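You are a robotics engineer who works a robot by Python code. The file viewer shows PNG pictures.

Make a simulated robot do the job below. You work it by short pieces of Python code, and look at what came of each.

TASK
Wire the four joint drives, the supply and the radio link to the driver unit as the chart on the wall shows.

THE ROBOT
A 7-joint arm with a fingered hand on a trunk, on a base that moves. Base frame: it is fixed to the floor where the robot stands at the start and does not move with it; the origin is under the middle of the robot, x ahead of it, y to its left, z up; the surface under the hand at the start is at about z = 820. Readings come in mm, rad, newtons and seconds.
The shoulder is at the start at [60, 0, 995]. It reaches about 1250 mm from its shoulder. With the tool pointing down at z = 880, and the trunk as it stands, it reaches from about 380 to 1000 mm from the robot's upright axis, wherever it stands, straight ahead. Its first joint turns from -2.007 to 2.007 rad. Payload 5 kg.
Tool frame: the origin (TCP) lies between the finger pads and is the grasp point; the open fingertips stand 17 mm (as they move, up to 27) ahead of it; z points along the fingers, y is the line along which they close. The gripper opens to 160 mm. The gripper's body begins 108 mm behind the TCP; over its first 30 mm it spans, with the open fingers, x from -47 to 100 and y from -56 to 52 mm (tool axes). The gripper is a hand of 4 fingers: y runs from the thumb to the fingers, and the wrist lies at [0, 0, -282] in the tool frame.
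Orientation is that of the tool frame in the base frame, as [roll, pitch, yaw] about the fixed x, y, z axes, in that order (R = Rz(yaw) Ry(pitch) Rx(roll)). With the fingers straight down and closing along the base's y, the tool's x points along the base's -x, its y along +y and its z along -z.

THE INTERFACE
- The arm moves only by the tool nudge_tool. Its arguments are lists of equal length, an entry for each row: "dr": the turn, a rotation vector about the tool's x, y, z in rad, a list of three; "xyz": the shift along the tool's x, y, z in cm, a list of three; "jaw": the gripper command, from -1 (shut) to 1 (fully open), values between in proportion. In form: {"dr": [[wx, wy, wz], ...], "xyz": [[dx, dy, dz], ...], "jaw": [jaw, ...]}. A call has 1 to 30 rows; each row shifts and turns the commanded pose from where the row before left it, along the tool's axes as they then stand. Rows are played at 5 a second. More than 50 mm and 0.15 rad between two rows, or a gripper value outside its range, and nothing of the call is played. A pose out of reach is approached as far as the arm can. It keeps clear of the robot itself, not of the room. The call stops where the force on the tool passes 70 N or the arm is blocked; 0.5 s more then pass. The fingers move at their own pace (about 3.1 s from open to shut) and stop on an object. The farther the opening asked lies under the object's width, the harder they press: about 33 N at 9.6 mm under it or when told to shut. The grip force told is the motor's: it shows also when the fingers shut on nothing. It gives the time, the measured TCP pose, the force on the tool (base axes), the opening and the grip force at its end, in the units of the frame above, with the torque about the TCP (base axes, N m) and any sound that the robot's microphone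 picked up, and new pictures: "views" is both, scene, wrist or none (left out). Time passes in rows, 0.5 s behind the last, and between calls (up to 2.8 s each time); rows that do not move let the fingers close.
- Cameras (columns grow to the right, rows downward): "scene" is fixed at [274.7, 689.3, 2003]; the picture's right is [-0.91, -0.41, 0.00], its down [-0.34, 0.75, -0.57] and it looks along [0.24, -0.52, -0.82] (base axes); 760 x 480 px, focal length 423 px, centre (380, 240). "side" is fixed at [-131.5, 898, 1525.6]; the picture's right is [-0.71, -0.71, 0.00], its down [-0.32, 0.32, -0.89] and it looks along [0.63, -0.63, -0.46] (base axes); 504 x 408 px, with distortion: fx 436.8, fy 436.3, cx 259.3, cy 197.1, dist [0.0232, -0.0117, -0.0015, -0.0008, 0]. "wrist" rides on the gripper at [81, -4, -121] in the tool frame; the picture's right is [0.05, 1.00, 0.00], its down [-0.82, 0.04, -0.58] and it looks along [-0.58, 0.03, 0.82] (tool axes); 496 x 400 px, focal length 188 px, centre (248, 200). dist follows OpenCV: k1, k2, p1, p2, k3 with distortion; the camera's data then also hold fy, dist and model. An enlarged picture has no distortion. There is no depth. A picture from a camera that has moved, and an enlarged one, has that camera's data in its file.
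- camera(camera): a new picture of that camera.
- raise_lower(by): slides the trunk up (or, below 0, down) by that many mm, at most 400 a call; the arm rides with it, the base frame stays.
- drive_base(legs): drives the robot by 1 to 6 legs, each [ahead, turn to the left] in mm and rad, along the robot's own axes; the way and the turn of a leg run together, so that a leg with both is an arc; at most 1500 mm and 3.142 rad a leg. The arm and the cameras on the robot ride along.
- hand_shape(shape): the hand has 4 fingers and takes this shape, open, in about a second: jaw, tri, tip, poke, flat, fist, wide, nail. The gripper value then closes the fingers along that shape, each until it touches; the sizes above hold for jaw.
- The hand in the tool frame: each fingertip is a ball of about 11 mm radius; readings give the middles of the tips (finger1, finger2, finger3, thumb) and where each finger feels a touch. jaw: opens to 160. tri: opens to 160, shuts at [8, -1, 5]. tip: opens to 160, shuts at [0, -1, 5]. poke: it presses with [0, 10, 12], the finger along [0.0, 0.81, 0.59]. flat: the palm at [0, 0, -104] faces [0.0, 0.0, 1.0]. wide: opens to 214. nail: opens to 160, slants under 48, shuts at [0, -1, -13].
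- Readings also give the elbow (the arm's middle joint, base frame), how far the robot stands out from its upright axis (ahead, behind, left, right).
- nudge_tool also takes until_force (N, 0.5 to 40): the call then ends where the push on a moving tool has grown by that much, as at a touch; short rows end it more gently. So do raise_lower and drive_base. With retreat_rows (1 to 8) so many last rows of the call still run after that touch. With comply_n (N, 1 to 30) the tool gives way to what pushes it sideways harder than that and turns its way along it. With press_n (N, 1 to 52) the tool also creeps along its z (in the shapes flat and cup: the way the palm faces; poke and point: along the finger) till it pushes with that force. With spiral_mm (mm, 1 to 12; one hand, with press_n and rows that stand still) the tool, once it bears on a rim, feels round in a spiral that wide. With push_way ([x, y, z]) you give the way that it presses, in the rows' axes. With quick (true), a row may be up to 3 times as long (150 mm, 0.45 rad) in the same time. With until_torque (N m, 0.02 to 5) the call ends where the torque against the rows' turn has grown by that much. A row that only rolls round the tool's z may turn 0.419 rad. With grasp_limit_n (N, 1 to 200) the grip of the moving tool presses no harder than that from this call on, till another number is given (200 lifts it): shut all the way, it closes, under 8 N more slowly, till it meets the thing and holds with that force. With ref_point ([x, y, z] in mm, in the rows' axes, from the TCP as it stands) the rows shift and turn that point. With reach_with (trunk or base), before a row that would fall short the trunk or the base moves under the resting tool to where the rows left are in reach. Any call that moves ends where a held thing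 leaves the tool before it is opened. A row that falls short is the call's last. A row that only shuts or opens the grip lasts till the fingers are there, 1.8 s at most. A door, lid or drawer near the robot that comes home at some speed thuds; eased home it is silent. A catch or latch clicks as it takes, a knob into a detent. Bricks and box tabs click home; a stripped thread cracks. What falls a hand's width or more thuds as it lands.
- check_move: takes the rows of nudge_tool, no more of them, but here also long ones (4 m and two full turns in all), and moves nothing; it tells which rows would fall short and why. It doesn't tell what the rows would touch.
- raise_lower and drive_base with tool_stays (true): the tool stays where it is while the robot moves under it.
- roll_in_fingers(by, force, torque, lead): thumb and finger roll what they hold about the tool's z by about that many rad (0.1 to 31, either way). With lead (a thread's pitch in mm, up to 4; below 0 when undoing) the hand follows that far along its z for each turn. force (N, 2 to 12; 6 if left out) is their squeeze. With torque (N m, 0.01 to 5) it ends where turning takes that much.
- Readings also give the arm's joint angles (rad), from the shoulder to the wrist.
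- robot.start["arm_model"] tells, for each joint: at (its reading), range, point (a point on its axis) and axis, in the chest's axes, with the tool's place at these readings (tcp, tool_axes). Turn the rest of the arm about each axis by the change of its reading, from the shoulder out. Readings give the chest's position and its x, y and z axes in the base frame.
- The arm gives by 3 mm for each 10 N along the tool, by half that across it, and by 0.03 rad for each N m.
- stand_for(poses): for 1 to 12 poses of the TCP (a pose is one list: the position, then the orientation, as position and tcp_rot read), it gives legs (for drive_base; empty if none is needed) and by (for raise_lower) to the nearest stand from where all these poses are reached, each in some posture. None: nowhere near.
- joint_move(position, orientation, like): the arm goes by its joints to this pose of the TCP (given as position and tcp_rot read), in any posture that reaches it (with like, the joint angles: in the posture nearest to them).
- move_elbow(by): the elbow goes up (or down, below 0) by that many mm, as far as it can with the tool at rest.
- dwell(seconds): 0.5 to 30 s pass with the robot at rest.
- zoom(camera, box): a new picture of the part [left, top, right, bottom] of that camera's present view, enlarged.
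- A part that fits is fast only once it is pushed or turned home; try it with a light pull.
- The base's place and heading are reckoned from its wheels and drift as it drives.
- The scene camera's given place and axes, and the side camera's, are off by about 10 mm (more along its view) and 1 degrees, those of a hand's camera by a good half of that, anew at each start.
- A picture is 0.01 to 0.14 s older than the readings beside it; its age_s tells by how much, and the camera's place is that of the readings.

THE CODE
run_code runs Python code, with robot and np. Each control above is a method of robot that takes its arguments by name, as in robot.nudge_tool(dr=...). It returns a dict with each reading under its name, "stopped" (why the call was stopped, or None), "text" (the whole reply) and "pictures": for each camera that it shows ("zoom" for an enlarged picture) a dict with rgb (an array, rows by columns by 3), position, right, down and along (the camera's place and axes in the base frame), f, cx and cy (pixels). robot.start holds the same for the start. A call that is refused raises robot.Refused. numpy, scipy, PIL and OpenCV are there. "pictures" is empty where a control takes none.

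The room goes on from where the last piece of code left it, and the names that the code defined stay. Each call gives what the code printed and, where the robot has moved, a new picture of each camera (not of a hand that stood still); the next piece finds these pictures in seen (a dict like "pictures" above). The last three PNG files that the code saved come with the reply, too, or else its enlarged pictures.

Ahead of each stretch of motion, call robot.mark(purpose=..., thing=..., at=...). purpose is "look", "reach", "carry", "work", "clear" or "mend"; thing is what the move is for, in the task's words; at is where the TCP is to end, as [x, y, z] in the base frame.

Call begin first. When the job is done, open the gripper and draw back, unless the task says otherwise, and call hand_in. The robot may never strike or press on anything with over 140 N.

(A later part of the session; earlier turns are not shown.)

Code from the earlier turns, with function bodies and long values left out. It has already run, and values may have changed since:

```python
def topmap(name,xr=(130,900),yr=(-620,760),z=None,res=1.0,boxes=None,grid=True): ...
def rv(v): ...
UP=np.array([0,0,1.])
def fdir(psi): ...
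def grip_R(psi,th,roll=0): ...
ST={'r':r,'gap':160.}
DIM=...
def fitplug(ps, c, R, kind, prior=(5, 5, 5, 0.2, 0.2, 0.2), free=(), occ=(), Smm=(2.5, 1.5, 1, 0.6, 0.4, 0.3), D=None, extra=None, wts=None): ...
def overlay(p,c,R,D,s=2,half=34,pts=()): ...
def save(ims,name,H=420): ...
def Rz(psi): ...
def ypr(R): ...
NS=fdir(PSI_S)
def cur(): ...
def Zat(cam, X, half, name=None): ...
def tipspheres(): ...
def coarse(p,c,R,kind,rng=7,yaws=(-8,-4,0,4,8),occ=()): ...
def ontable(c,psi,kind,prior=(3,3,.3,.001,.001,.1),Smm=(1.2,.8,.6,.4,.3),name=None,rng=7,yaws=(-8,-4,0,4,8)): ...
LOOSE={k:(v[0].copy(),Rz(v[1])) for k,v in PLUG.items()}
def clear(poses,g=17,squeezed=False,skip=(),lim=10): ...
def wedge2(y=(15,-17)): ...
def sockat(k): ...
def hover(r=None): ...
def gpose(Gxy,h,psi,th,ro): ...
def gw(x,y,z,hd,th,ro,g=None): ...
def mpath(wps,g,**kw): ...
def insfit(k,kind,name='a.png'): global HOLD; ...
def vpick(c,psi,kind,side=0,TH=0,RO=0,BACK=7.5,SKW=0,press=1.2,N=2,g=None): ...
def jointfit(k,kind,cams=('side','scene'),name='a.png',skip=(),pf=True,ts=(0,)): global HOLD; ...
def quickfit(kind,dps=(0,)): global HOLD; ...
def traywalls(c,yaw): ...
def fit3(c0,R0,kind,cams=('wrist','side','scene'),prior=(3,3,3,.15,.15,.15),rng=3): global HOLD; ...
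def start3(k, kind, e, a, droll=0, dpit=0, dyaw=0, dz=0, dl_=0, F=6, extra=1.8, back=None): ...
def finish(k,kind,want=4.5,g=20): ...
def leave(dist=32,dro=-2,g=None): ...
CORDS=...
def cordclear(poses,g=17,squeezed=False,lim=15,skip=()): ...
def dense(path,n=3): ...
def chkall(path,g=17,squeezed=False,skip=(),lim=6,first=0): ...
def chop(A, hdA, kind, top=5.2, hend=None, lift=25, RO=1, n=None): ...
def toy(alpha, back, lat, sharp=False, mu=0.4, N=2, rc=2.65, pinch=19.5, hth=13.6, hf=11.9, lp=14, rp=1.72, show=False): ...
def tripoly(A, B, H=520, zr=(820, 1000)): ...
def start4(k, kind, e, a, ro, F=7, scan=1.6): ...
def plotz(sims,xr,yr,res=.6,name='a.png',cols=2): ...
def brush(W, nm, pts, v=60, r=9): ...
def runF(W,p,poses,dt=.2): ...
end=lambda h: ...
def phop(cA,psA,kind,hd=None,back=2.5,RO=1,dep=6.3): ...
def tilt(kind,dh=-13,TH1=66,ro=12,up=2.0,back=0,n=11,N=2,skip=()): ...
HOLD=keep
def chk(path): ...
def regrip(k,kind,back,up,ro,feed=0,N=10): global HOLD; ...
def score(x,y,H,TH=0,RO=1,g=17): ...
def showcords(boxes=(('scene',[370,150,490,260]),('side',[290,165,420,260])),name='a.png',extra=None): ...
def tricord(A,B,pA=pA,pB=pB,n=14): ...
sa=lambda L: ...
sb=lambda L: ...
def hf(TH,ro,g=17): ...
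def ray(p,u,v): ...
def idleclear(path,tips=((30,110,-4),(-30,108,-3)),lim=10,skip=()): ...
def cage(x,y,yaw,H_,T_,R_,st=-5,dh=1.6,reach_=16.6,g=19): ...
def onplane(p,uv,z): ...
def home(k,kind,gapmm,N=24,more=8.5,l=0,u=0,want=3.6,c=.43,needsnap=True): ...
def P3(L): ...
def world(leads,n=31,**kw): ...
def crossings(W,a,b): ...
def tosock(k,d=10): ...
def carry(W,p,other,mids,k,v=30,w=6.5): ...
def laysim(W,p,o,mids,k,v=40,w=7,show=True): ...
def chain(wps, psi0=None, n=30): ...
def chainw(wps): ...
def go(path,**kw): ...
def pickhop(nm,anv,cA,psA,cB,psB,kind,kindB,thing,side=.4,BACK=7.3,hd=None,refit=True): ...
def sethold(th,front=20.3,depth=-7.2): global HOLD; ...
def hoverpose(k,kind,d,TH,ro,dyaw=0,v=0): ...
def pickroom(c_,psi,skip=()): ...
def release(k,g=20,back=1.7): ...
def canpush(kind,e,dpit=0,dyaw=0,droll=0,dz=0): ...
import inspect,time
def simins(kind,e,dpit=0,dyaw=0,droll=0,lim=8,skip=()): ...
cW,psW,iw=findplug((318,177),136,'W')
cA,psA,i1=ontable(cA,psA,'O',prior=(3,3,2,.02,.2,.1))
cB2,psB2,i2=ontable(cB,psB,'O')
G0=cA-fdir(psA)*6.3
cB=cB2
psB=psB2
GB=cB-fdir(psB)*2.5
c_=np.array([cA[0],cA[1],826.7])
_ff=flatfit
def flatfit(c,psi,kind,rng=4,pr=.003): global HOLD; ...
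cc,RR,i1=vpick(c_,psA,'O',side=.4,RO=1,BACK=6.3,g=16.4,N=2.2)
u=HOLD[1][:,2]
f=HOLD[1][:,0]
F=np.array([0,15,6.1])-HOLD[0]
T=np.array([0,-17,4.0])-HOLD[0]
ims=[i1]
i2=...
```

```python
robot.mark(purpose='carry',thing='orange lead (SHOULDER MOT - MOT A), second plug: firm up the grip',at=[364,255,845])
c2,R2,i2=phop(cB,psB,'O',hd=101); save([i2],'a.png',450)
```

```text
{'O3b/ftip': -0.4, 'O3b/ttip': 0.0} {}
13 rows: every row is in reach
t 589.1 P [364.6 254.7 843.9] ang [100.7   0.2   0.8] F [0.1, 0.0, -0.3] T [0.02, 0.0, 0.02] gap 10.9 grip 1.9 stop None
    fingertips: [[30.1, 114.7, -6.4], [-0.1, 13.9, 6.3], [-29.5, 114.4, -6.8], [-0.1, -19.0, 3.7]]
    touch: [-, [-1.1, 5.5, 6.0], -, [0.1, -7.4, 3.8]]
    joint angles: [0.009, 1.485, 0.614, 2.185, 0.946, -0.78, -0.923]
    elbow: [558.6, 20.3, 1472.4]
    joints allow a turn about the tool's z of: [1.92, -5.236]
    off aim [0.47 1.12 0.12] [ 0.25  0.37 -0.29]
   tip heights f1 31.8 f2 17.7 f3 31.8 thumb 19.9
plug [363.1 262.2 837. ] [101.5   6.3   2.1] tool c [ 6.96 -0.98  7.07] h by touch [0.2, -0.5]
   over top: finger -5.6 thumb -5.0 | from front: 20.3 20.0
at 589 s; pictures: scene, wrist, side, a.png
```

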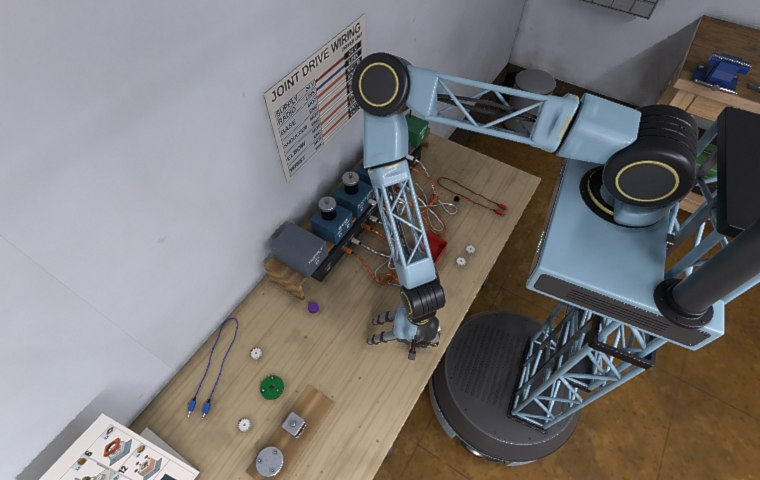

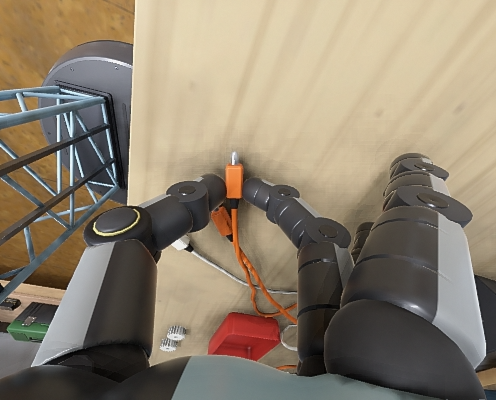

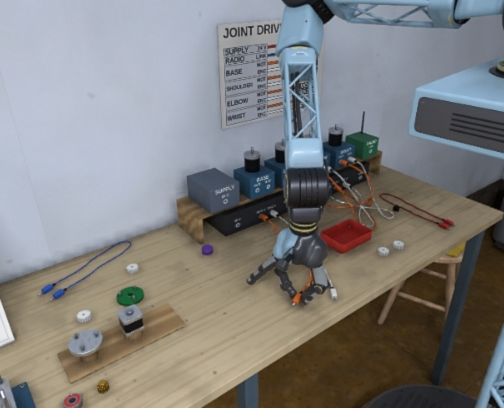

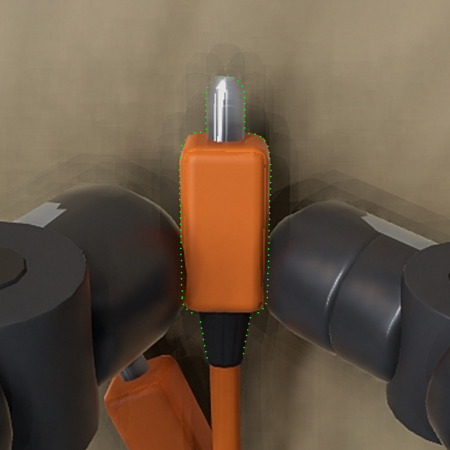

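```python
pw=robot.camera(camera='wrist')['pictures']['wrist']
q=onplane(pw,(222,222),826.7+3); print(q)
cB,psB,i2=ontable(np.array([q[0],q[1],826.7]),120,'O',rng=9,yaws=(-10,-5,0,5,10))
quickfit('O',dps=(0,5,10))
z=Zat('wrist',np.array([430,130,830.]),150)
save([i2,z['rgb']],'a.png',600)
```

```text
[350.3665 210.5829 829.7   ]
on table [361.22 211.06 826.86] [120.8   0.   -0. ]
quick: score 0.63 th_eff 9.0   over top: finger -5.6 thumb -4.7 | from front: 20.2 20.0
at 589 s; pictures: a.png
```

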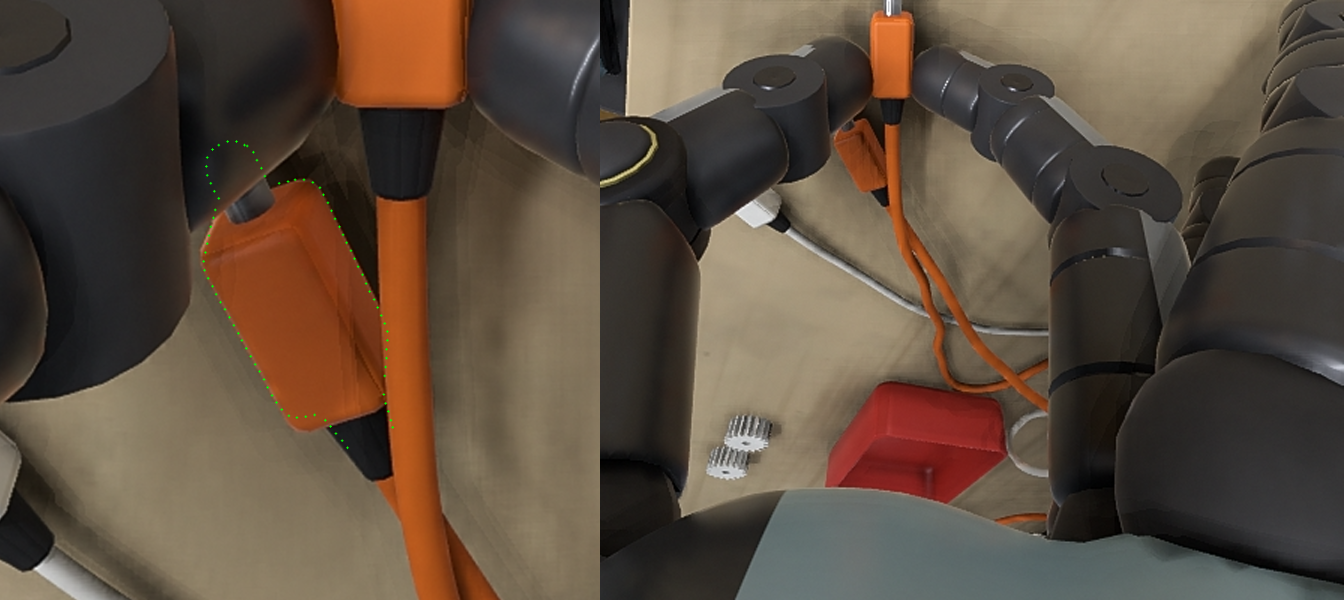

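```python
LOOSE['O3b']=(cB,Rz(psB))
cW2,psW2,iw=ontable(cW+np.array([2,-1.4,0]),psW,'W'); save([iw],'a.png',400)
for nm,c_,ps_,hs in (('O3b',cB,psB,(70,80,90,100,120,140,150)),('W4b',cW+np.array([2,-1.4,0]),psW,(110,120,130,136))):
  GB=c_-fdir(ps_)*2.5
  for h0 in hs:
    dh,TH1,ro=-12,64,10
    d=clear([gpose(GB,19.5+1.2*min(1,2*f_),h0+dh*f_,TH1*f_,1+(ro-1)*f_**.8) for f_ in np.linspace(0,1,9)],g=10,skip=(nm,'O4b','table'),lim=7)
    print(nm,h0,d,chainw([gw(*GB[:2],840,h0,0,1),gw(*GB[:2],840,h0+dh/2,TH1/2,7),gw(*GB[:2],840,h0+dh,TH1,ro)])[:60])
```

```text
on table [318.62 177.72 826.84] [136.   0.  -0.]
O3b 70 {'W4b/tDIP': 4.4} every row is in reach
O3b 80 {'W4b/tDIP': 0.5, 'W4b/tmid': 2.6, 'W4b/ttip': 6.5} every row is in reach
O3b 90 {'W4b/tDIP': -1.8, 'W4b/tmid': 1.4, 'W4b/ttip': 4.4} every row is in reach
O3b 100 {'W4b/tDIP': -3.0, 'W4b/tmid': 0.8, 'W4b/ttip': 3.1} every row is in reach
O3b 120 {'W4b/tDIP': -2.3, 'W4b/tmid': 0.6, 'W4b/ttip': 2.7} every row is in reach
O3b 140 {} every row is in reach
O3b 150 {} every row is in reach
W4b 110 {} every row is in reach
W4b 120 {} every row is in reach
W4b 130 {'tray/plate': 0.0} every row is in reach
W4b 136 {'tray/plate': -2.2} every row is in reach
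at 589 s; pictures: scene, wrist, side, a.png
```

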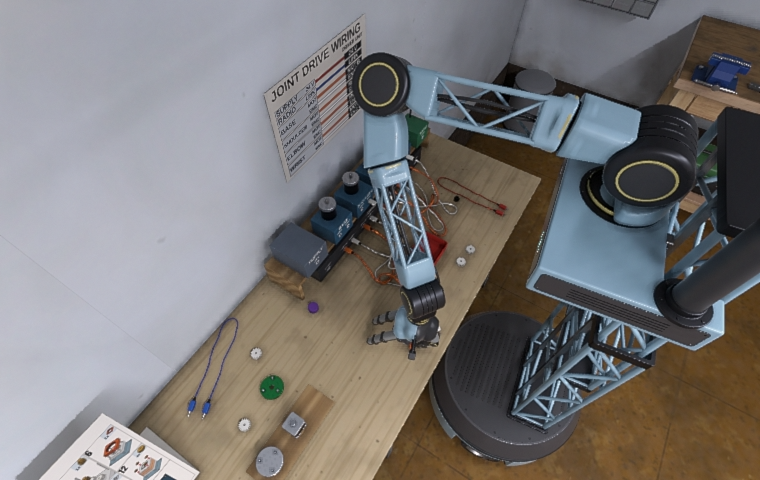

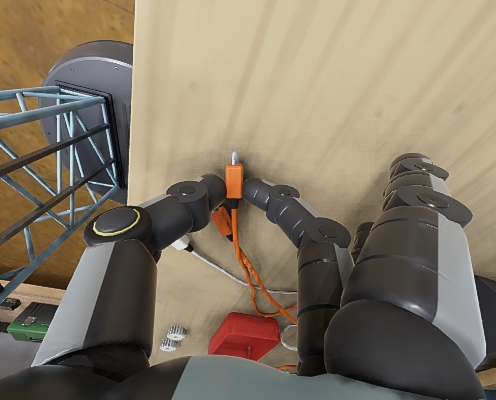

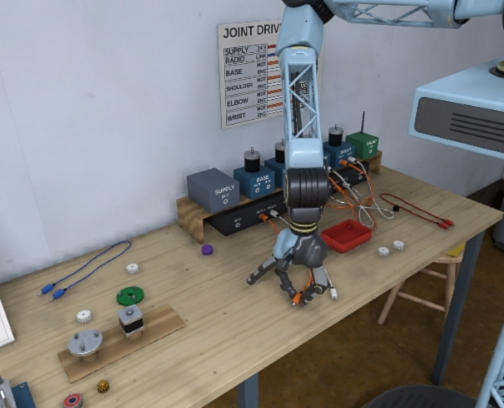

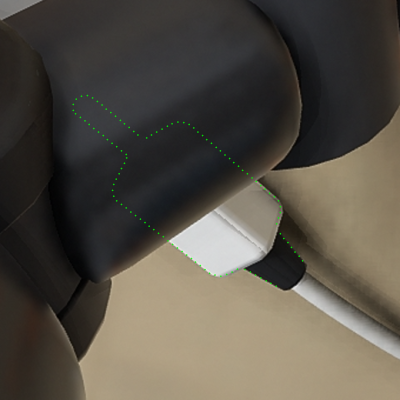

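```python
cW,psW=cW2,psW2; LOOSE['W4b']=(cW,Rz(psW))
off=cur()[0]-ST['cmd'][0]; A=cW-fdir(psW)*2.0-off*.6; print(ST['G'])
robot.mark(purpose='carry',thing='orange lead (SHOULDER MOT - MOT A), second plug: firm up the grip',at=[320,176,845])
c2,R2,i2=chop(A[:2],120,'O',top=13,hend=ST['G'][4]+.6,lift=31.5,RO=1); save([i2],'a.png',450)
```

```text
(array([364.7936, 254.3284, 826.7031]), 101, 0, 1, np.float64(18.399836270449587))
{'W4b/ftip': -0.2, 'W4b/ttip': 1.0} {}
11 rows: every row is in reach
t 591.4 P [318.1 175.6 847.1] ang [119.6   0.1   0.6] F [0.5, 0.0, 1.1] T [0.0, 0.02, 0.01] gap 10.9 grip 2.4 stop None
    fingertips: [[30.1, 114.7, -6.4], [-0.1, 13.9, 6.3], [-29.5, 114.4, -6.8], [-0.1, -19.0, 3.7]]
    touch: [-, [0.1, 5.0, 5.9], -, [-0.5, -8.1, 3.9]]
    joint angles: [0.054, 1.461, 0.485, 2.346, 0.698, -0.792, -1.051]
    elbow: [561.2, -6.7, 1476.4]
    joints allow a turn about the tool's z of: [1.745, -4.538]
    off aim [-0.71  1.08  1.33] [-0.09  0.33 -0.47]
   tip heights f1 33.4 f2 19.5 f3 33.7 thumb 21.7
plug [314.9 182.3 838.7] [119.9   2.    0.8] tool c [ 6.86 -1.    7.13] h by touch [-0.2, -0.1]
   over top: finger -5.3 thumb -4.0 | from front: 20.0 19.8
at 591 s; pictures: scene, wrist, side, a.png
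```

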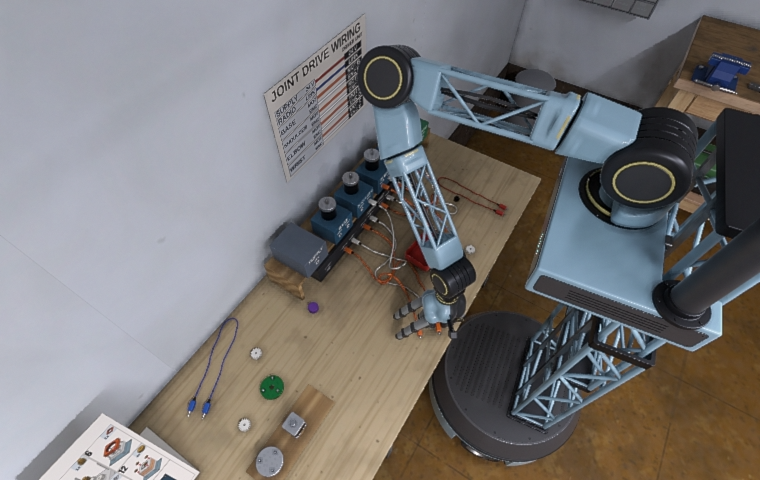

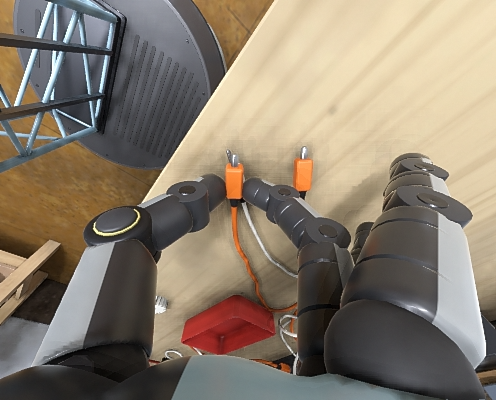

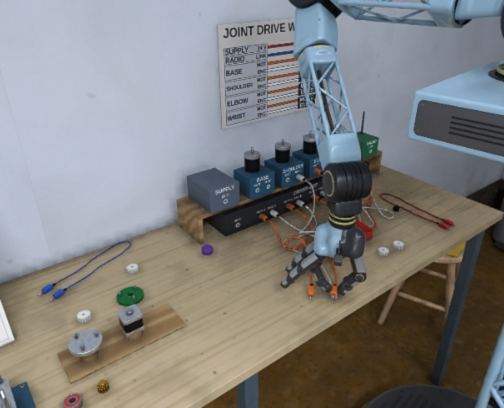

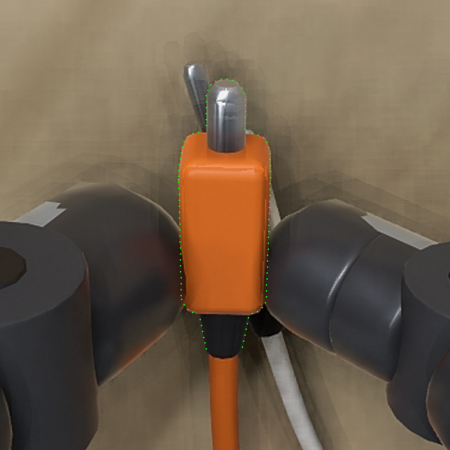

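```python
cB,psB,i2=ontable(cB,psB,'O',rng=12); LOOSE['O3b']=(cB,Rz(psB))
robot.mark(purpose='carry',thing='orange lead (SHOULDER MOT - MOT A), second plug: turn it in the pinch',at=[320,172,842])
cc,RR=tilt('O',dh=-12,TH1=65,ro=10,up=.4,N=1.8,skip=('W4b',))
```

```text
on table [362.08 212.01 827.36] [128.6   0.    0. ]
{'table/tnail': 2.0, 'table/ttip': 4.2} {}
12 rows: every row is in reach
t 594.3 P [317.9 171.4 842.6] ang [107.9  64.9   9.8] F [0.4, 0.5, 0.1] T [-0.04, -0.01, -0.01] gap 8.8 grip 1.7 stop None
    fingertips: [[30.1, 115.7, -8.5], [-0.6, 13.1, 5.8], [-30.0, 116.5, -8.4], [-0.1, -17.1, 4.4]]
    touch: [-, [-0.4, 5.7, 5.2], -, [-0.1, -7.4, 4.6]]
    joint angles: [0.974, 1.819, 0.471, 1.97, 0.028, 0.407, -1.274]
    elbow: [339.7, -383.9, 1307.9]
    joints allow a turn about the tool's z of: [5.236, -0.698]
    off aim [-0.95  1.46  0.22] [-0.02  0.19 -0.12]
   tip heights f1 72.0 f2 21.1 f3 18.4 thumb 17.0
quick: score 0.48 th_eff 52.9   over top: finger -4.8 thumb -4.9 | from front: 21.5 20.3
plug [315.2 183.3 842.2] [115.6 -12.8  -8.7] th_eff 51.0 skew 5.3   over top: finger -7.1 thumb -7.3 | from front: 21.3 19.9
at 595 s; pictures: scene, wrist, side, a.png
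```

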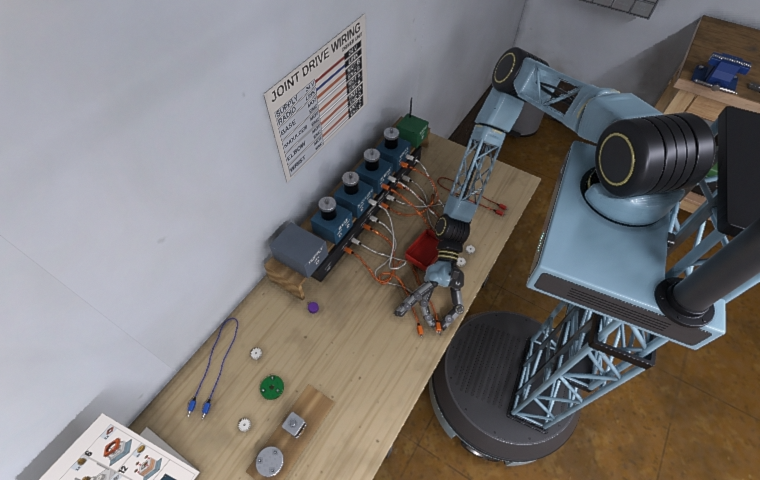

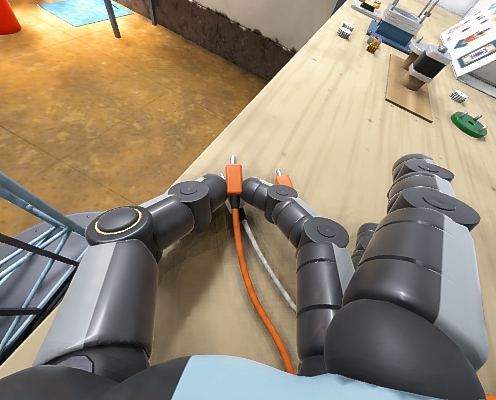

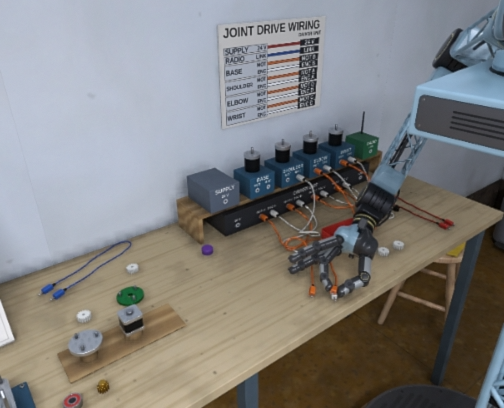

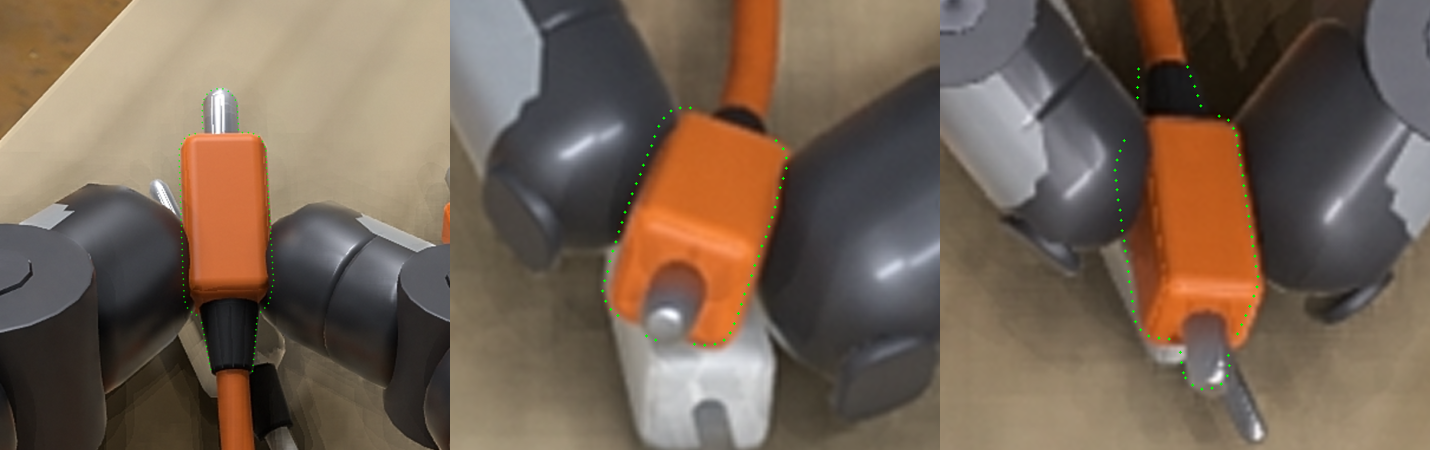

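```python
sethold(52,21,-5.6)
im=topmap('a.png',(280,720),(-200,280),res=.42)
z=Zat('side',np.array([540,50,850.]),150); z2=Zat('scene',np.array([540,70,830.]),110)
save([z['rgb'],z2['rgb']],'b.png',800)
```

```text
over top: finger -6.2 thumb -4.9 | from front: 20.2 21.9
at 595 s; pictures: a.png
```

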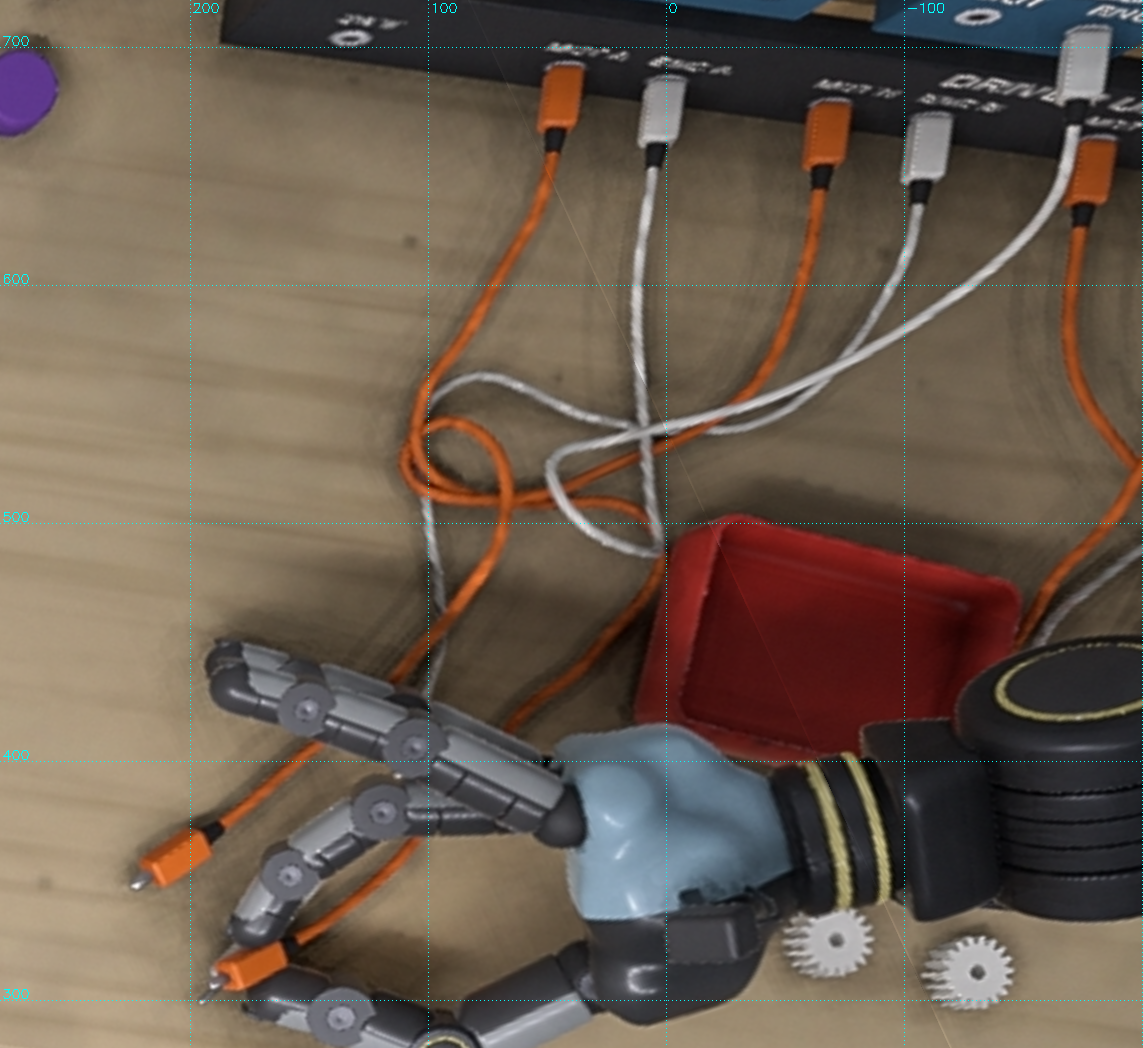

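```python
CORDS.pop('W3loop',None)
print({k:np.round(v[[0,len(v)//2,-1]]).tolist() for k,v in CORDS.items()})
hv=hoverpose('SM','O',10,53,28,-3); print(np.round(hv[0],1),np.round(hv[1:],1))
car=[gw(322,172,880,106,62,11),gw(365,170,945,85,57,13),gw(470,105,985,38,54,19),gw(560,0,975,0,53,26),gw(603,-33,950,-9,53,28)]
path=mpath(car+[hv],0); chkall(path,g=10,squeezed=True,skip=('W4b',)); print(chk(path))
Ps=[(hv[0]+NS*d,grip_R(*hv[1:4])) for d in (0,20)]
print(clear(Ps,g=10,squeezed=True,lim=10),clear(Ps[1:],g=20,lim=10)); print(chainw(car+[hv,(hv[0]+NS*28,*hv[1:])]))
```

```text
{'W2up': [[597.0, -324.0, 937.0], [529.0, -305.0, 875.0], [440.0, -245.0, 826.0]], 'W1up': [[613.0, -204.0, 936.0], [525.0, -201.0, 900.0], [462.0, -226.0, 840.0]], 'O2up': [[612.0, -284.0, 937.0], [540.0, -282.0, 905.0], [495.0, -262.0, 840.0]], 'O2lo': [[627.0, -160.0, 842.0], [537.0, -162.0, 851.0], [492.0, -233.0, 873.0]], 'O1up': [[617.0, -161.0, 937.0], [535.0, -150.0, 900.0], [470.0, -145.0, 830.0]]}
[625.5 -39.3 941.5] [-10.8  53.   28.    0. ]
20 rows {'table/f3': 5.5} {}
would fall short: row 15, 16, 17, 18, 19 (row 15: joint 5, 7 at its end (1 is at the shoulder); short by 17.0 mm and 0.087 rad; an
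{'SE/ftip': 8.8, 'module/tnail': 4.2, 'module/ftip': 10.0, 'module/ttip': 7.6} {'SE/ftip': 6.1, 'module/tnail': 3.9, 'module/ttip': 7.4}
would fall short: row 4, 5, 6, 7 (row 4: joint 5, 7 at its end (1 is at the shoulder); short by 63.0 mm and 0.332 rad; another posture of the arm reaches the last pose; with reach_with the robot looks for a place from which the rows are in reach)
at 595 s; pictures: scene, wrist, side
```

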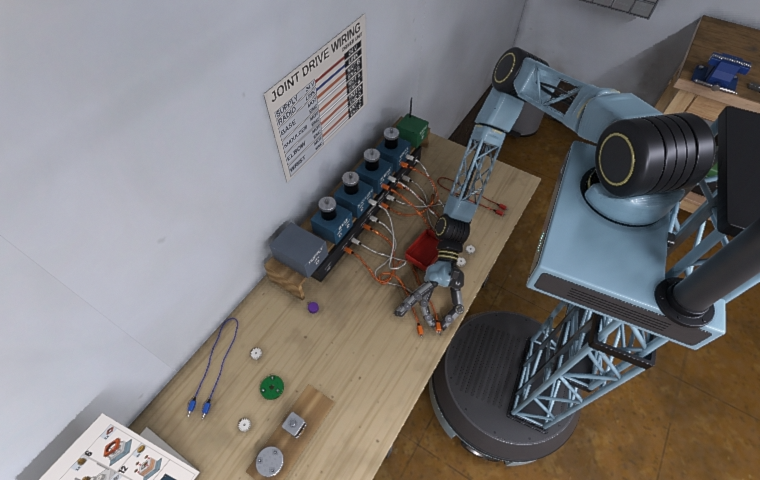

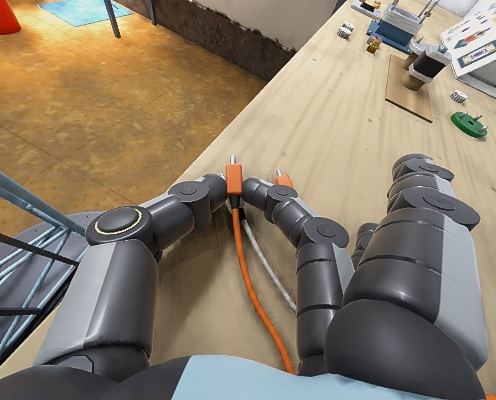

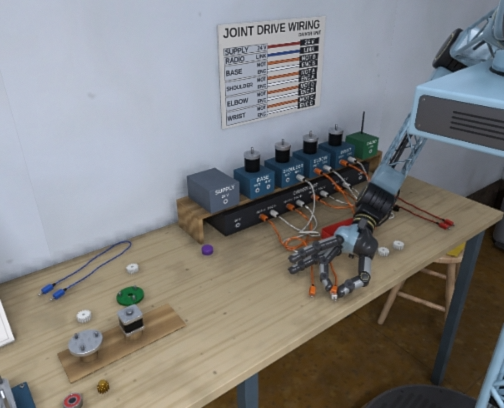

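```python
res=[]
t0=time.time()
for th1,ro1,th2,ro2 in [(60,10,55,16),(64,10,60,14),(66,8,62,12),(55,10,50,16),(50,10,45,16),(60,20,55,25),(55,20,50,26),(60,4,55,10),(45,14,42,20),(66,14,64,20)]:
  for hd1,hd2 in ((85,38),(70,25),(95,55)):
    car=[gw(322,172,880,106,63,11),gw(365,170,945,hd1,th1,ro1),gw(470,105,985,hd2,th2,ro2),gw(560,0,975,0,53,26),gw(603,-33,950,-9,53,28)]
    path=mpath(car+[hv],0); t=chk(path+[(hv[0]+NS*28,grip_R(*hv[1:4]),0)])
    print(th1,ro1,th2,ro2,hd1,hd2,len(path),t[:70])
print(time.time()-t0)
```

```text
60 10 55 16 85 38 20 would fall short: row 15, 16, 17, 18, 19, 21 (row 15: joint 5, 7 at it
60 10 55 16 70 25 20 would fall short: row 15, 16, 17, 18, 19, 21 (row 15: joint 5, 7 at it
60 10 55 16 95 55 20 would fall short: row 15, 16, 17, 18, 19, 21 (row 15: joint 5, 7 at it
64 10 60 14 85 38 20 would fall short: row 16, 17, 18, 19, 21 (row 16: joint 5, 7 at its en
64 10 60 14 70 25 20 would fall short: row 16, 17, 18, 19, 21 (row 16: joint 5, 7 at its en
64 10 60 14 95 55 20 would fall short: row 15, 16, 17, 18, 19, 21 (row 15: joint 5, 7 at it
66 8 62 12 85 38 20 would fall short: row 16, 17, 18, 19, 21 (row 16: joint 5, 7 at its en
66 8 62 12 70 25 20 would fall short: row 16, 17, 18, 19, 20, 21 (row 16: joint 5, 7 at it
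66 8 62 12 95 55 20 would fall short: row 16, 17, 18, 19, 21 (row 16: joint 5, 7 at its en
55 10 50 16 85 38 20 would fall short: row 15, 16, 17, 18, 19, 21 (row 15: joint 5, 7 at it
55 10 50 16 70 25 20 would fall short: row 11, 14, 15, 16, 17, 18, 19, 21 (row 11: joint 4 
55 10 50 16 95 55 20 would fall short: row 15, 16, 17, 18, 19, 21 (row 15: joint 5, 7 at it
50 10 45 16 85 38 20 would fall short: row 12, 13, 15, 16, 17, 18, 19, 21 (row 12: joint 4,
50 10 45 16 70 25 20 would fall short: row 10, 11, 12, 16, 17, 18, 19, 21 (row 10: joint 4 
50 10 45 16 95 55 20 would fall short: row 14, 15, 16, 17, 18, 19, 21 (row 14: joint 5, 7 a
60 20 55 25 85 38 20 would fall short: row 15, 16, 17, 18, 19, 21 (row 15: joint 5, 7 at it
60 20 55 25 70 25 20 would fall short: row 15, 16, 17, 18, 19, 21 (row 15: joint 5, 7 at it
60 20 55 25 95 55 20 would fall short: row 15, 16, 17, 18, 19, 21 (row 15: joint 5, 7 at it
55 20 50 26 85 38 20 would fall short: row 14, 15, 16, 17, 18, 19, 21 (row 14: joint 5, 7 a
55 20 50 26 70 25 20 would fall short: row 13, 14, 15, 17, 18, 19, 21 (row 13: joint 4, 5, 
55 20 50 26 95 55 20 would fall short: row 15, 16, 17, 18, 19, 21 (row 15: joint 5, 7 at it
60 4 55 10 85 38 20 would fall short: row 15, 16, 17, 18, 19, 21 (row 15: joint 5, 7 at it
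60 4 55 10 70 25 20 would fall short: row 15, 16, 17, 18, 19, 21 (row 15: joint 5, 7 at it
60 4 55 10 95 55 20 would fall short: row 15, 16, 17, 18, 19, 21 (row 15: joint 5, 7 at it
45 14 42 20 85 38 20 would fall short: row 9, 10, 11, 12, 13, 14, 15, 16, 17, 18, 19, 20 (r
45 14 42 20 70 25 20 would fall short: row 9, 10, 11, 13, 14, 18, 19, 21 (row 9: joint 4 at
45 14 42 20 95 55 21 would fall short: row 13 (row 13: the arm would meet the robot's body;
66 14 64 20 85 38 20 would fall short: row 16, 17, 18, 19, 21 (row 16: joint 5, 7 at its en
66 14 64 20 70 25 20 would fall short: row 16, 17, 18, 19, 21 (row 16: joint 5, 7 at its en
66 14 64 20 95 55 20 would fall short: row 16, 17, 18, 19, 21 (row 16: joint 5, 7 at its en
20.68651008605957
at 595 s; pictures: scene, wrist, side
```

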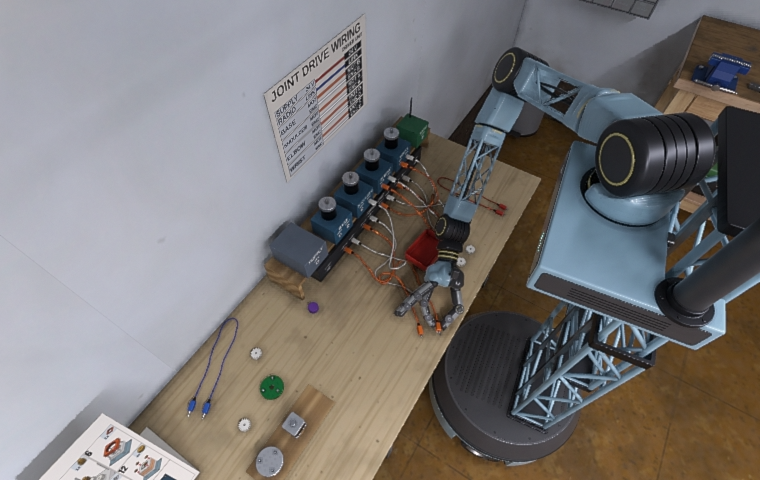

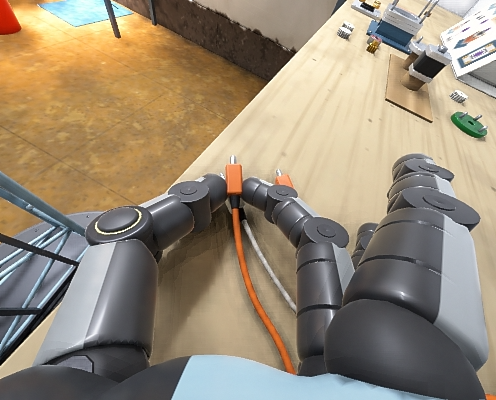

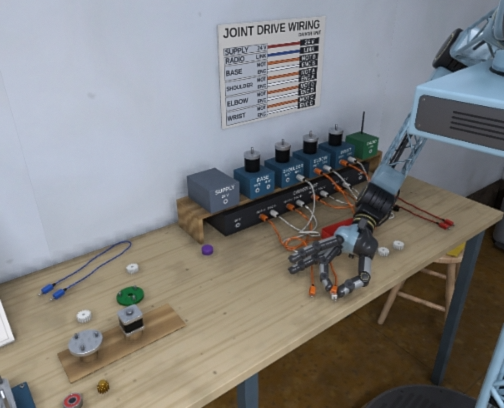

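```python
good=[]
for (h1,t1),(h2,t2),(h3,t3) in [((95,52),(80,38),(45,35)),((98,52),(88,36),(50,30)),((92,55),(75,42),(40,40)),((100,50),(90,30),(55,25)),((90,56),(70,46),(35,46)),((95,50),(78,32),(40,32)),((88,58),(62,50),(30,50))]:
  for z2,z3 in ((905,935),(920,960)):
    car=[gw(330,175,875,h1,t1,10),gw(385,185,z2,h2,t2,11),gw(490,145,z3,h3,t3,16),gw(570,20,968,3,48,25),gw(605,-33,950,-9,53,28)]
    path=mpath(car+[hv],0); t=chk(path+[(hv[0]+NS*28,grip_R(*hv[1:4]),0)])
    print(h1,t1,h2,t2,h3,t3,z2,z3,len(path),t[:80])
    if 'every' in t: good.append(car)
```

```text
95 52 80 38 45 35 905 935 20 would fall short: row 10, 11, 12, 13, 14, 15, 16, 17, 18, 19, 20, 21 (row 10: jo
95 52 80 38 45 35 920 960 20 every row is in reach
98 52 88 36 50 30 905 935 21 every row is in reach
98 52 88 36 50 30 920 960 21 every row is in reach
92 55 75 42 40 40 905 935 19 would fall short: row 10, 11, 12, 13, 14, 15, 16, 17, 18, 19, 20 (row 10: joint 
92 55 75 42 40 40 920 960 19 would fall short: row 10, 11, 12, 13, 14, 15, 16, 17, 18, 19, 20 (row 10: joint 
100 50 90 30 55 25 905 935 21 every row is in reach
100 50 90 30 55 25 920 960 21 every row is in reach
90 56 70 46 35 46 905 935 19 would fall short: row 12, 13, 14, 15, 16, 19 (row 12: joint 5, 7 at its end (1 i
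90 56 70 46 35 46 920 960 19 would fall short: row 11, 12, 13, 14, 15, 16, 19, 20 (row 11: joint 5, 7 at its 
95 50 78 32 40 32 905 935 20 would fall short: row 10, 11, 12, 13, 14, 15, 16, 17, 18, 19, 20, 21 (row 10: jo
95 50 78 32 40 32 920 960 20 every row is in reach
88 58 62 50 30 50 905 935 19 would fall short: row 13, 14, 15, 16, 18, 19, 20 (row 13: joint 5, 7 at its end 
88 58 62 50 30 50 920 960 19 would fall short: row 12, 13, 14, 15, 16, 18, 19, 20 (row 12: joint 5, 7 at its
at 595 s; pictures: scene, wrist, side
```

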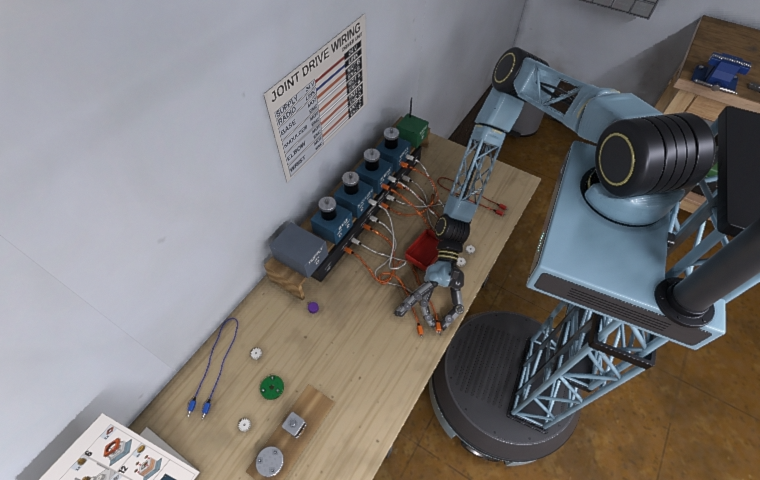

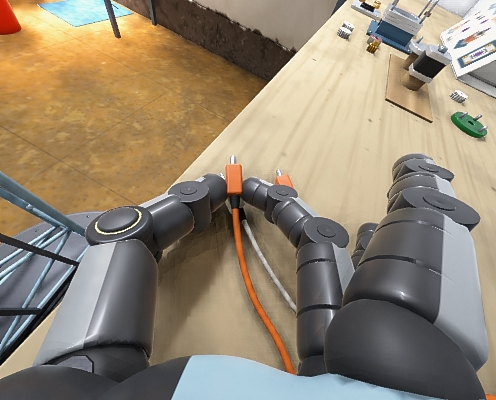

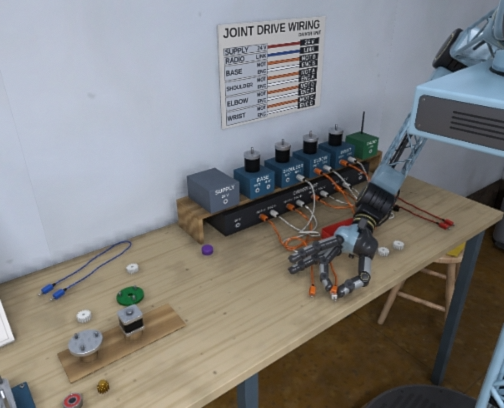

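```python
car=[gw(328,175,877,99,53,10),gw(385,185,918,88,35,11),gw(490,145,957,50,30,16),gw(570,20,968,3,48,25),gw(605,-33,950,-9,53,28)]
A=ST['cmd']; path=[(A[0]+UP*1,A[1],0)]+mpath(car+[hv],0); chkall(path,g=10,squeezed=True,skip=('W4b',)); t=chk(path+[(hv[0]+NS*28,grip_R(*hv[1:4]),0)]); print(t)
if 'every' in t:
    robot.mark(purpose='carry',thing='orange lead: second plug to SHOULDER MOT',at=np.round(hv[0]).tolist())
    r=go(path,grasp_limit_n=10)
    quickfit('O',dps=(-6,0,6)); e,a=jointfit('SM','O')
```

```text
22 rows {'table/f3': -0.4, 'table/tDIP': 5.4, 'table/tnail': 4.0, 'table/ttip': 4.5} {}
every row is in reach
22 rows: every row is in reach
t 599.4 P [624.2 -38.4 941.9] ang [-11.   52.9  28.1] F [-0.9, -0.3, -0.6] T [0.04, -0.03, 0.03] gap 6.3 grip 9.9 stop None
    fingertips: [[30.0, 93.9, 4.1], [0.2, 11.3, 6.0], [-29.8, 95.4, 5.3], [0.4, -16.1, 4.4]]
    touch: [-, [0.2, 5.7, 4.6], -, [-0.5, -6.7, 4.1]]
    joint angles: [0.794, 1.805, 0.777, 2.171, 0.075, -1.772, 0.133]
    elbow: [414.7, -319.3, 1320.2]
    joints allow a turn about the tool's z of: [0.0, -5.236]
    off aim [-1.32  1.69  1.53] [-0.01  0.07 -0.06]
quick: score 0.56 th_eff 47.0   over top: finger -5.6 thumb -5.7 | from front: 21.4 21.2
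panel shift [-1.11 -0.3   1.71] turn [ 0.09 -0.05  0.07] R 7.12 BM:48/0.02 BE:48/0.03
pts [105, 0, 3] th_eff 47.9 skew 3.4   over top: finger -6.4 thumb -7.1 | from front: 21.1 20.8
SM pin tip: in -10.64 left 5.27 up 1.84 | yaw 2.3 pitch(up) 2.8
at 600 s; pictures: scene, wrist, side, a.png
```

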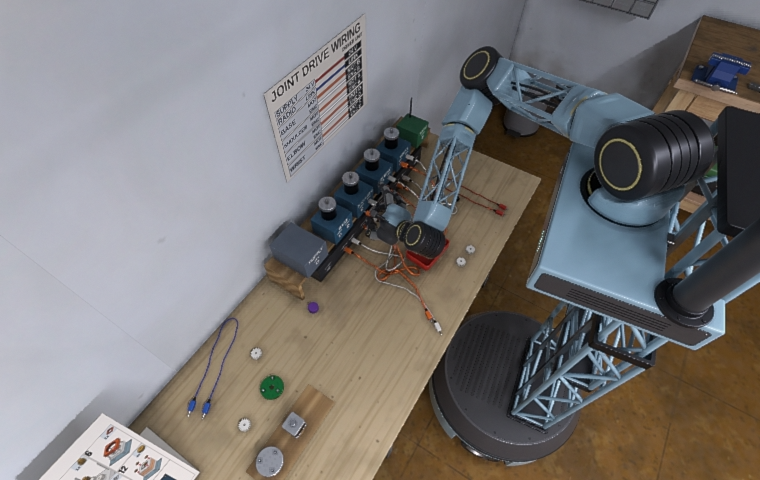

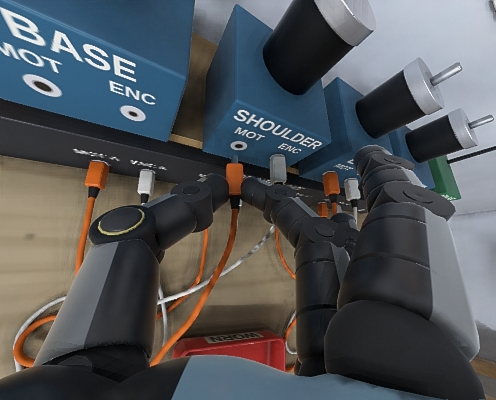

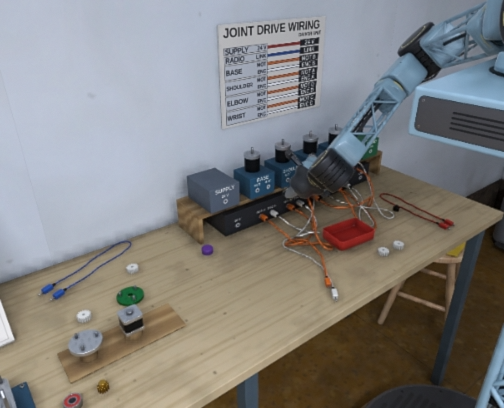

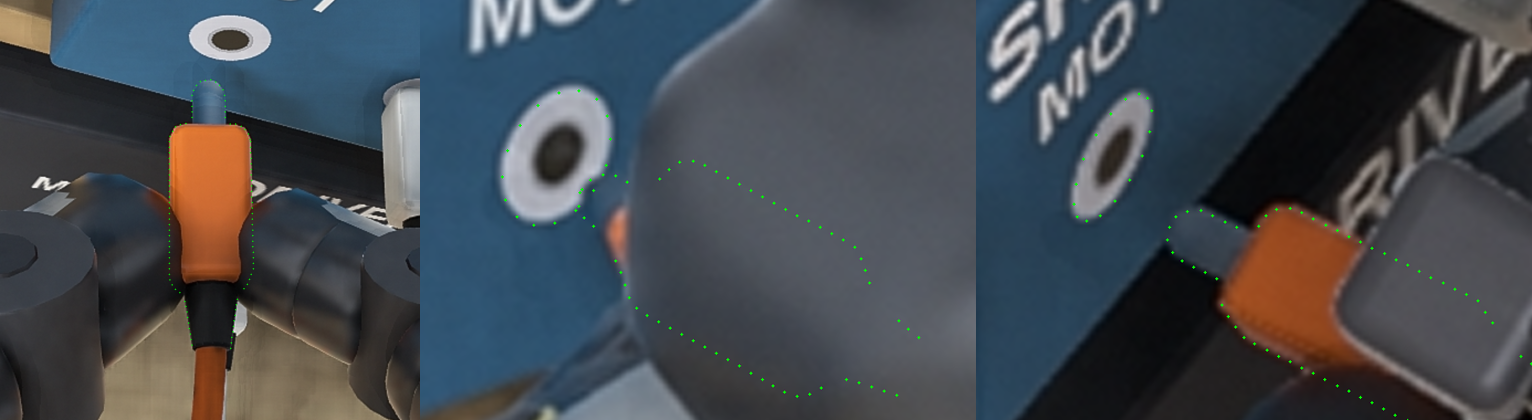

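```python
simins('O',e,-1.5,-1.5)
if canpush('O',e,-1.5,-1.5):
    robot.mark(purpose='work',thing='orange plug into SHOULDER MOT: start the pin',at=sockat('SM'))
    r=start3('SM','O',e,a,dpit=-1.5,dyaw=-1.5)
    g_=insfit('SM','O'); print(g_)
```

```text
[-11.6  51.2  28.1] squeezed {'SE/ftip': 6.7, 'module/tnail': 5.6} open {'SE/ftip': 3.7, 'module/tnail': 5.3} True
t 601.9 P [639.8 -45.8 941.8] ang [-11.3  51.1  28.1] F [-2.1, 0.8, -1.1] T [-0.03, 0.02, 0.02] gap 6.4 grip 9.4 stop stopped in row 7: the force on the tool changed by as much as was asked; the commanded pose now lies on the row's line, as far along as the tool got
    fingertips: [[30.0, 93.9, 4.1], [0.2, 11.3, 6.0], [-29.8, 95.4, 5.3], [0.4, -16.1, 4.4]]
    touch: [-, [0.3, 6.6, 4.3], -, [0.3, -7.8, 4.8]]
    joint angles: [0.798, 1.796, 0.806, 2.145, 0.126, -1.74, 0.113]
    elbow: [416.2, -322.6, 1326.9]
    joints allow a turn about the tool's z of: [0.0, -5.236]
    stopped in row 7: the force on the tool changed by as much as was asked; the commanded pose now lies on the row's line, as far along as the tool got
    F panel [-2.2  0.5 -1.1]
panel shift [ 0.41 -1.82 -0.13] turn [ 0.07 -0.07 -0.  ] R 7.12 BM:35/0.02 BE:48/0.02
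SM body to face 5.99 mm | yaw 1.0 pitch(up) 0.2 tool c [ 5.59 -1.12 10.19]
   over top: finger -6.9 thumb -7.8 | from front: 20.9 20.2
5.990222304651124
at 602 s; pictures: scene, wrist, side, a.png
```

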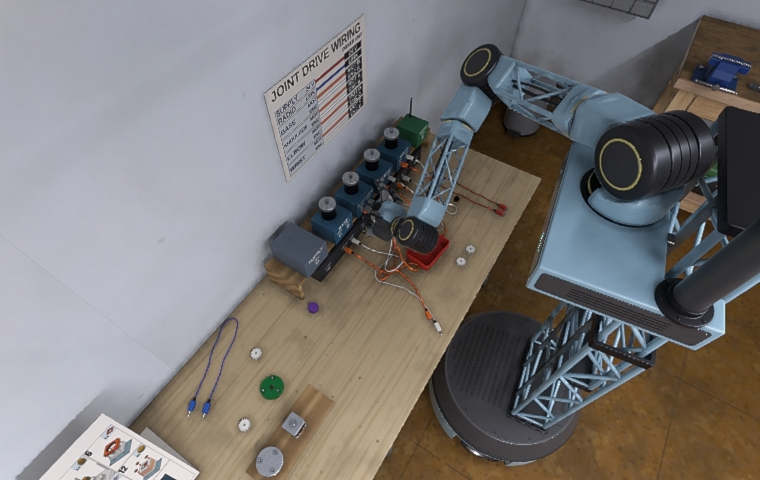

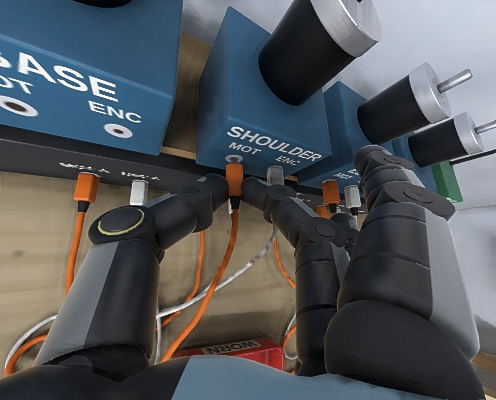

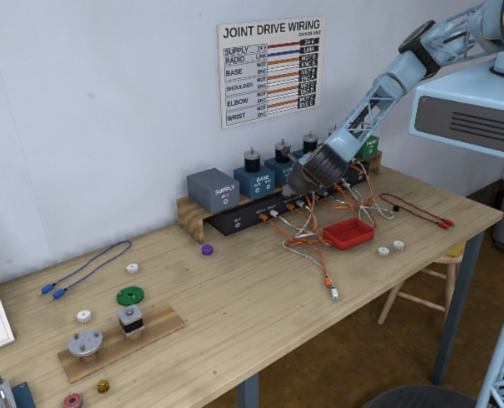

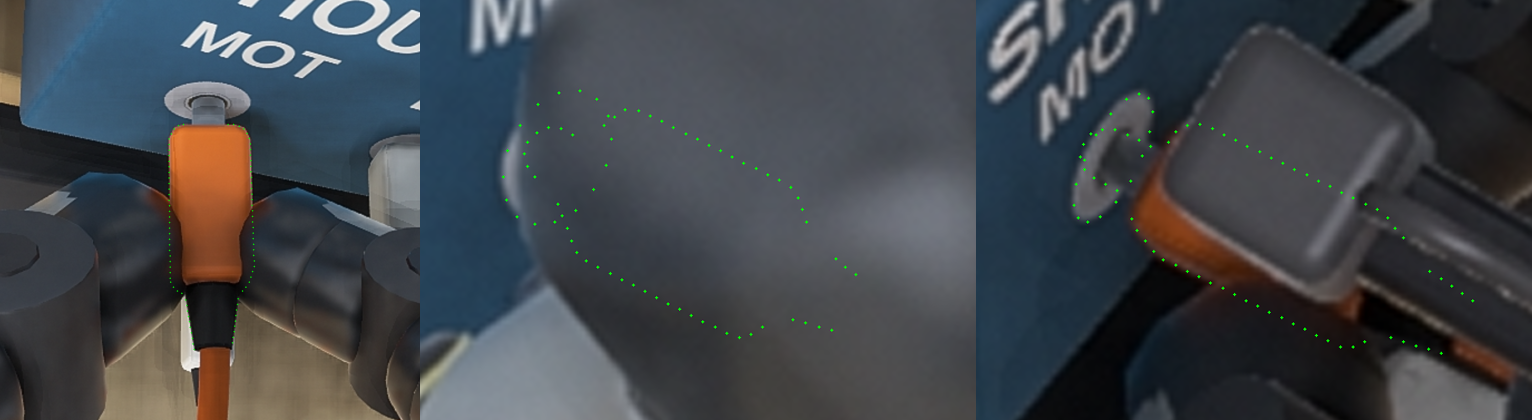

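```python
ST['unroll']=0; ST['gopen']=19.5
ok=home('SM','O',g_,N=23,more=7.2,u=-.4,c=.50); print(ok)
```

```text
t 603.7 P [643.7 -46.3 940.3] ang [-11.2  50.7  28.1] F [-15.4, 3.8, 0.6] T [0.02, 0.0, -0.04] gap 6.7 grip 23.5 stop None
    fingertips: [[30.2, 95.4, 4.6], [-0.3, 11.6, 5.3], [-29.8, 95.4, 5.3], [-0.3, -15.5, 2.2]]
    touch: [-, [0.7, 5.9, 6.0], -, [0.4, -6.5, 3.3]]
    joint angles: [0.796, 1.789, 0.815, 2.133, 0.14, -1.723, 0.108]
    elbow: [416.4, -321.7, 1330.4]
    joints allow a turn about the tool's z of: [0.0, -5.236]
    heard: snap
    F panel [-15.8   1.7   0.6]
panel shift [-0.54  0.77  1.42] turn [ 0.13 -0.07 -0.1 ] R 7.12 BM:33/0.02 BE:48/0.02
SM body to face 0.39 mm | yaw 1.5 pitch(up) -0.1 tool c [ 4.8  -0.85  9.28]
   over top: finger -7.0 thumb -7.7 | from front: 19.7 18.9
t 605.0 back 9.7 pull [3.4 2.9 0.2] []
panel shift [-0.79 -1.39  1.33] turn [ 0.07 -0.06  0.04] R 7.12 BM:32/0.02 BE:48/0.02
SM body to face 0.80 mm | yaw 2.3 pitch(up) 0.6 tool c [ 5.66 -1.22  9.87]
NOT confirmed 3.3669014079606625 0.7991954041287233
False
at 605 s; pictures: scene, wrist, side, a.png, b.png
```

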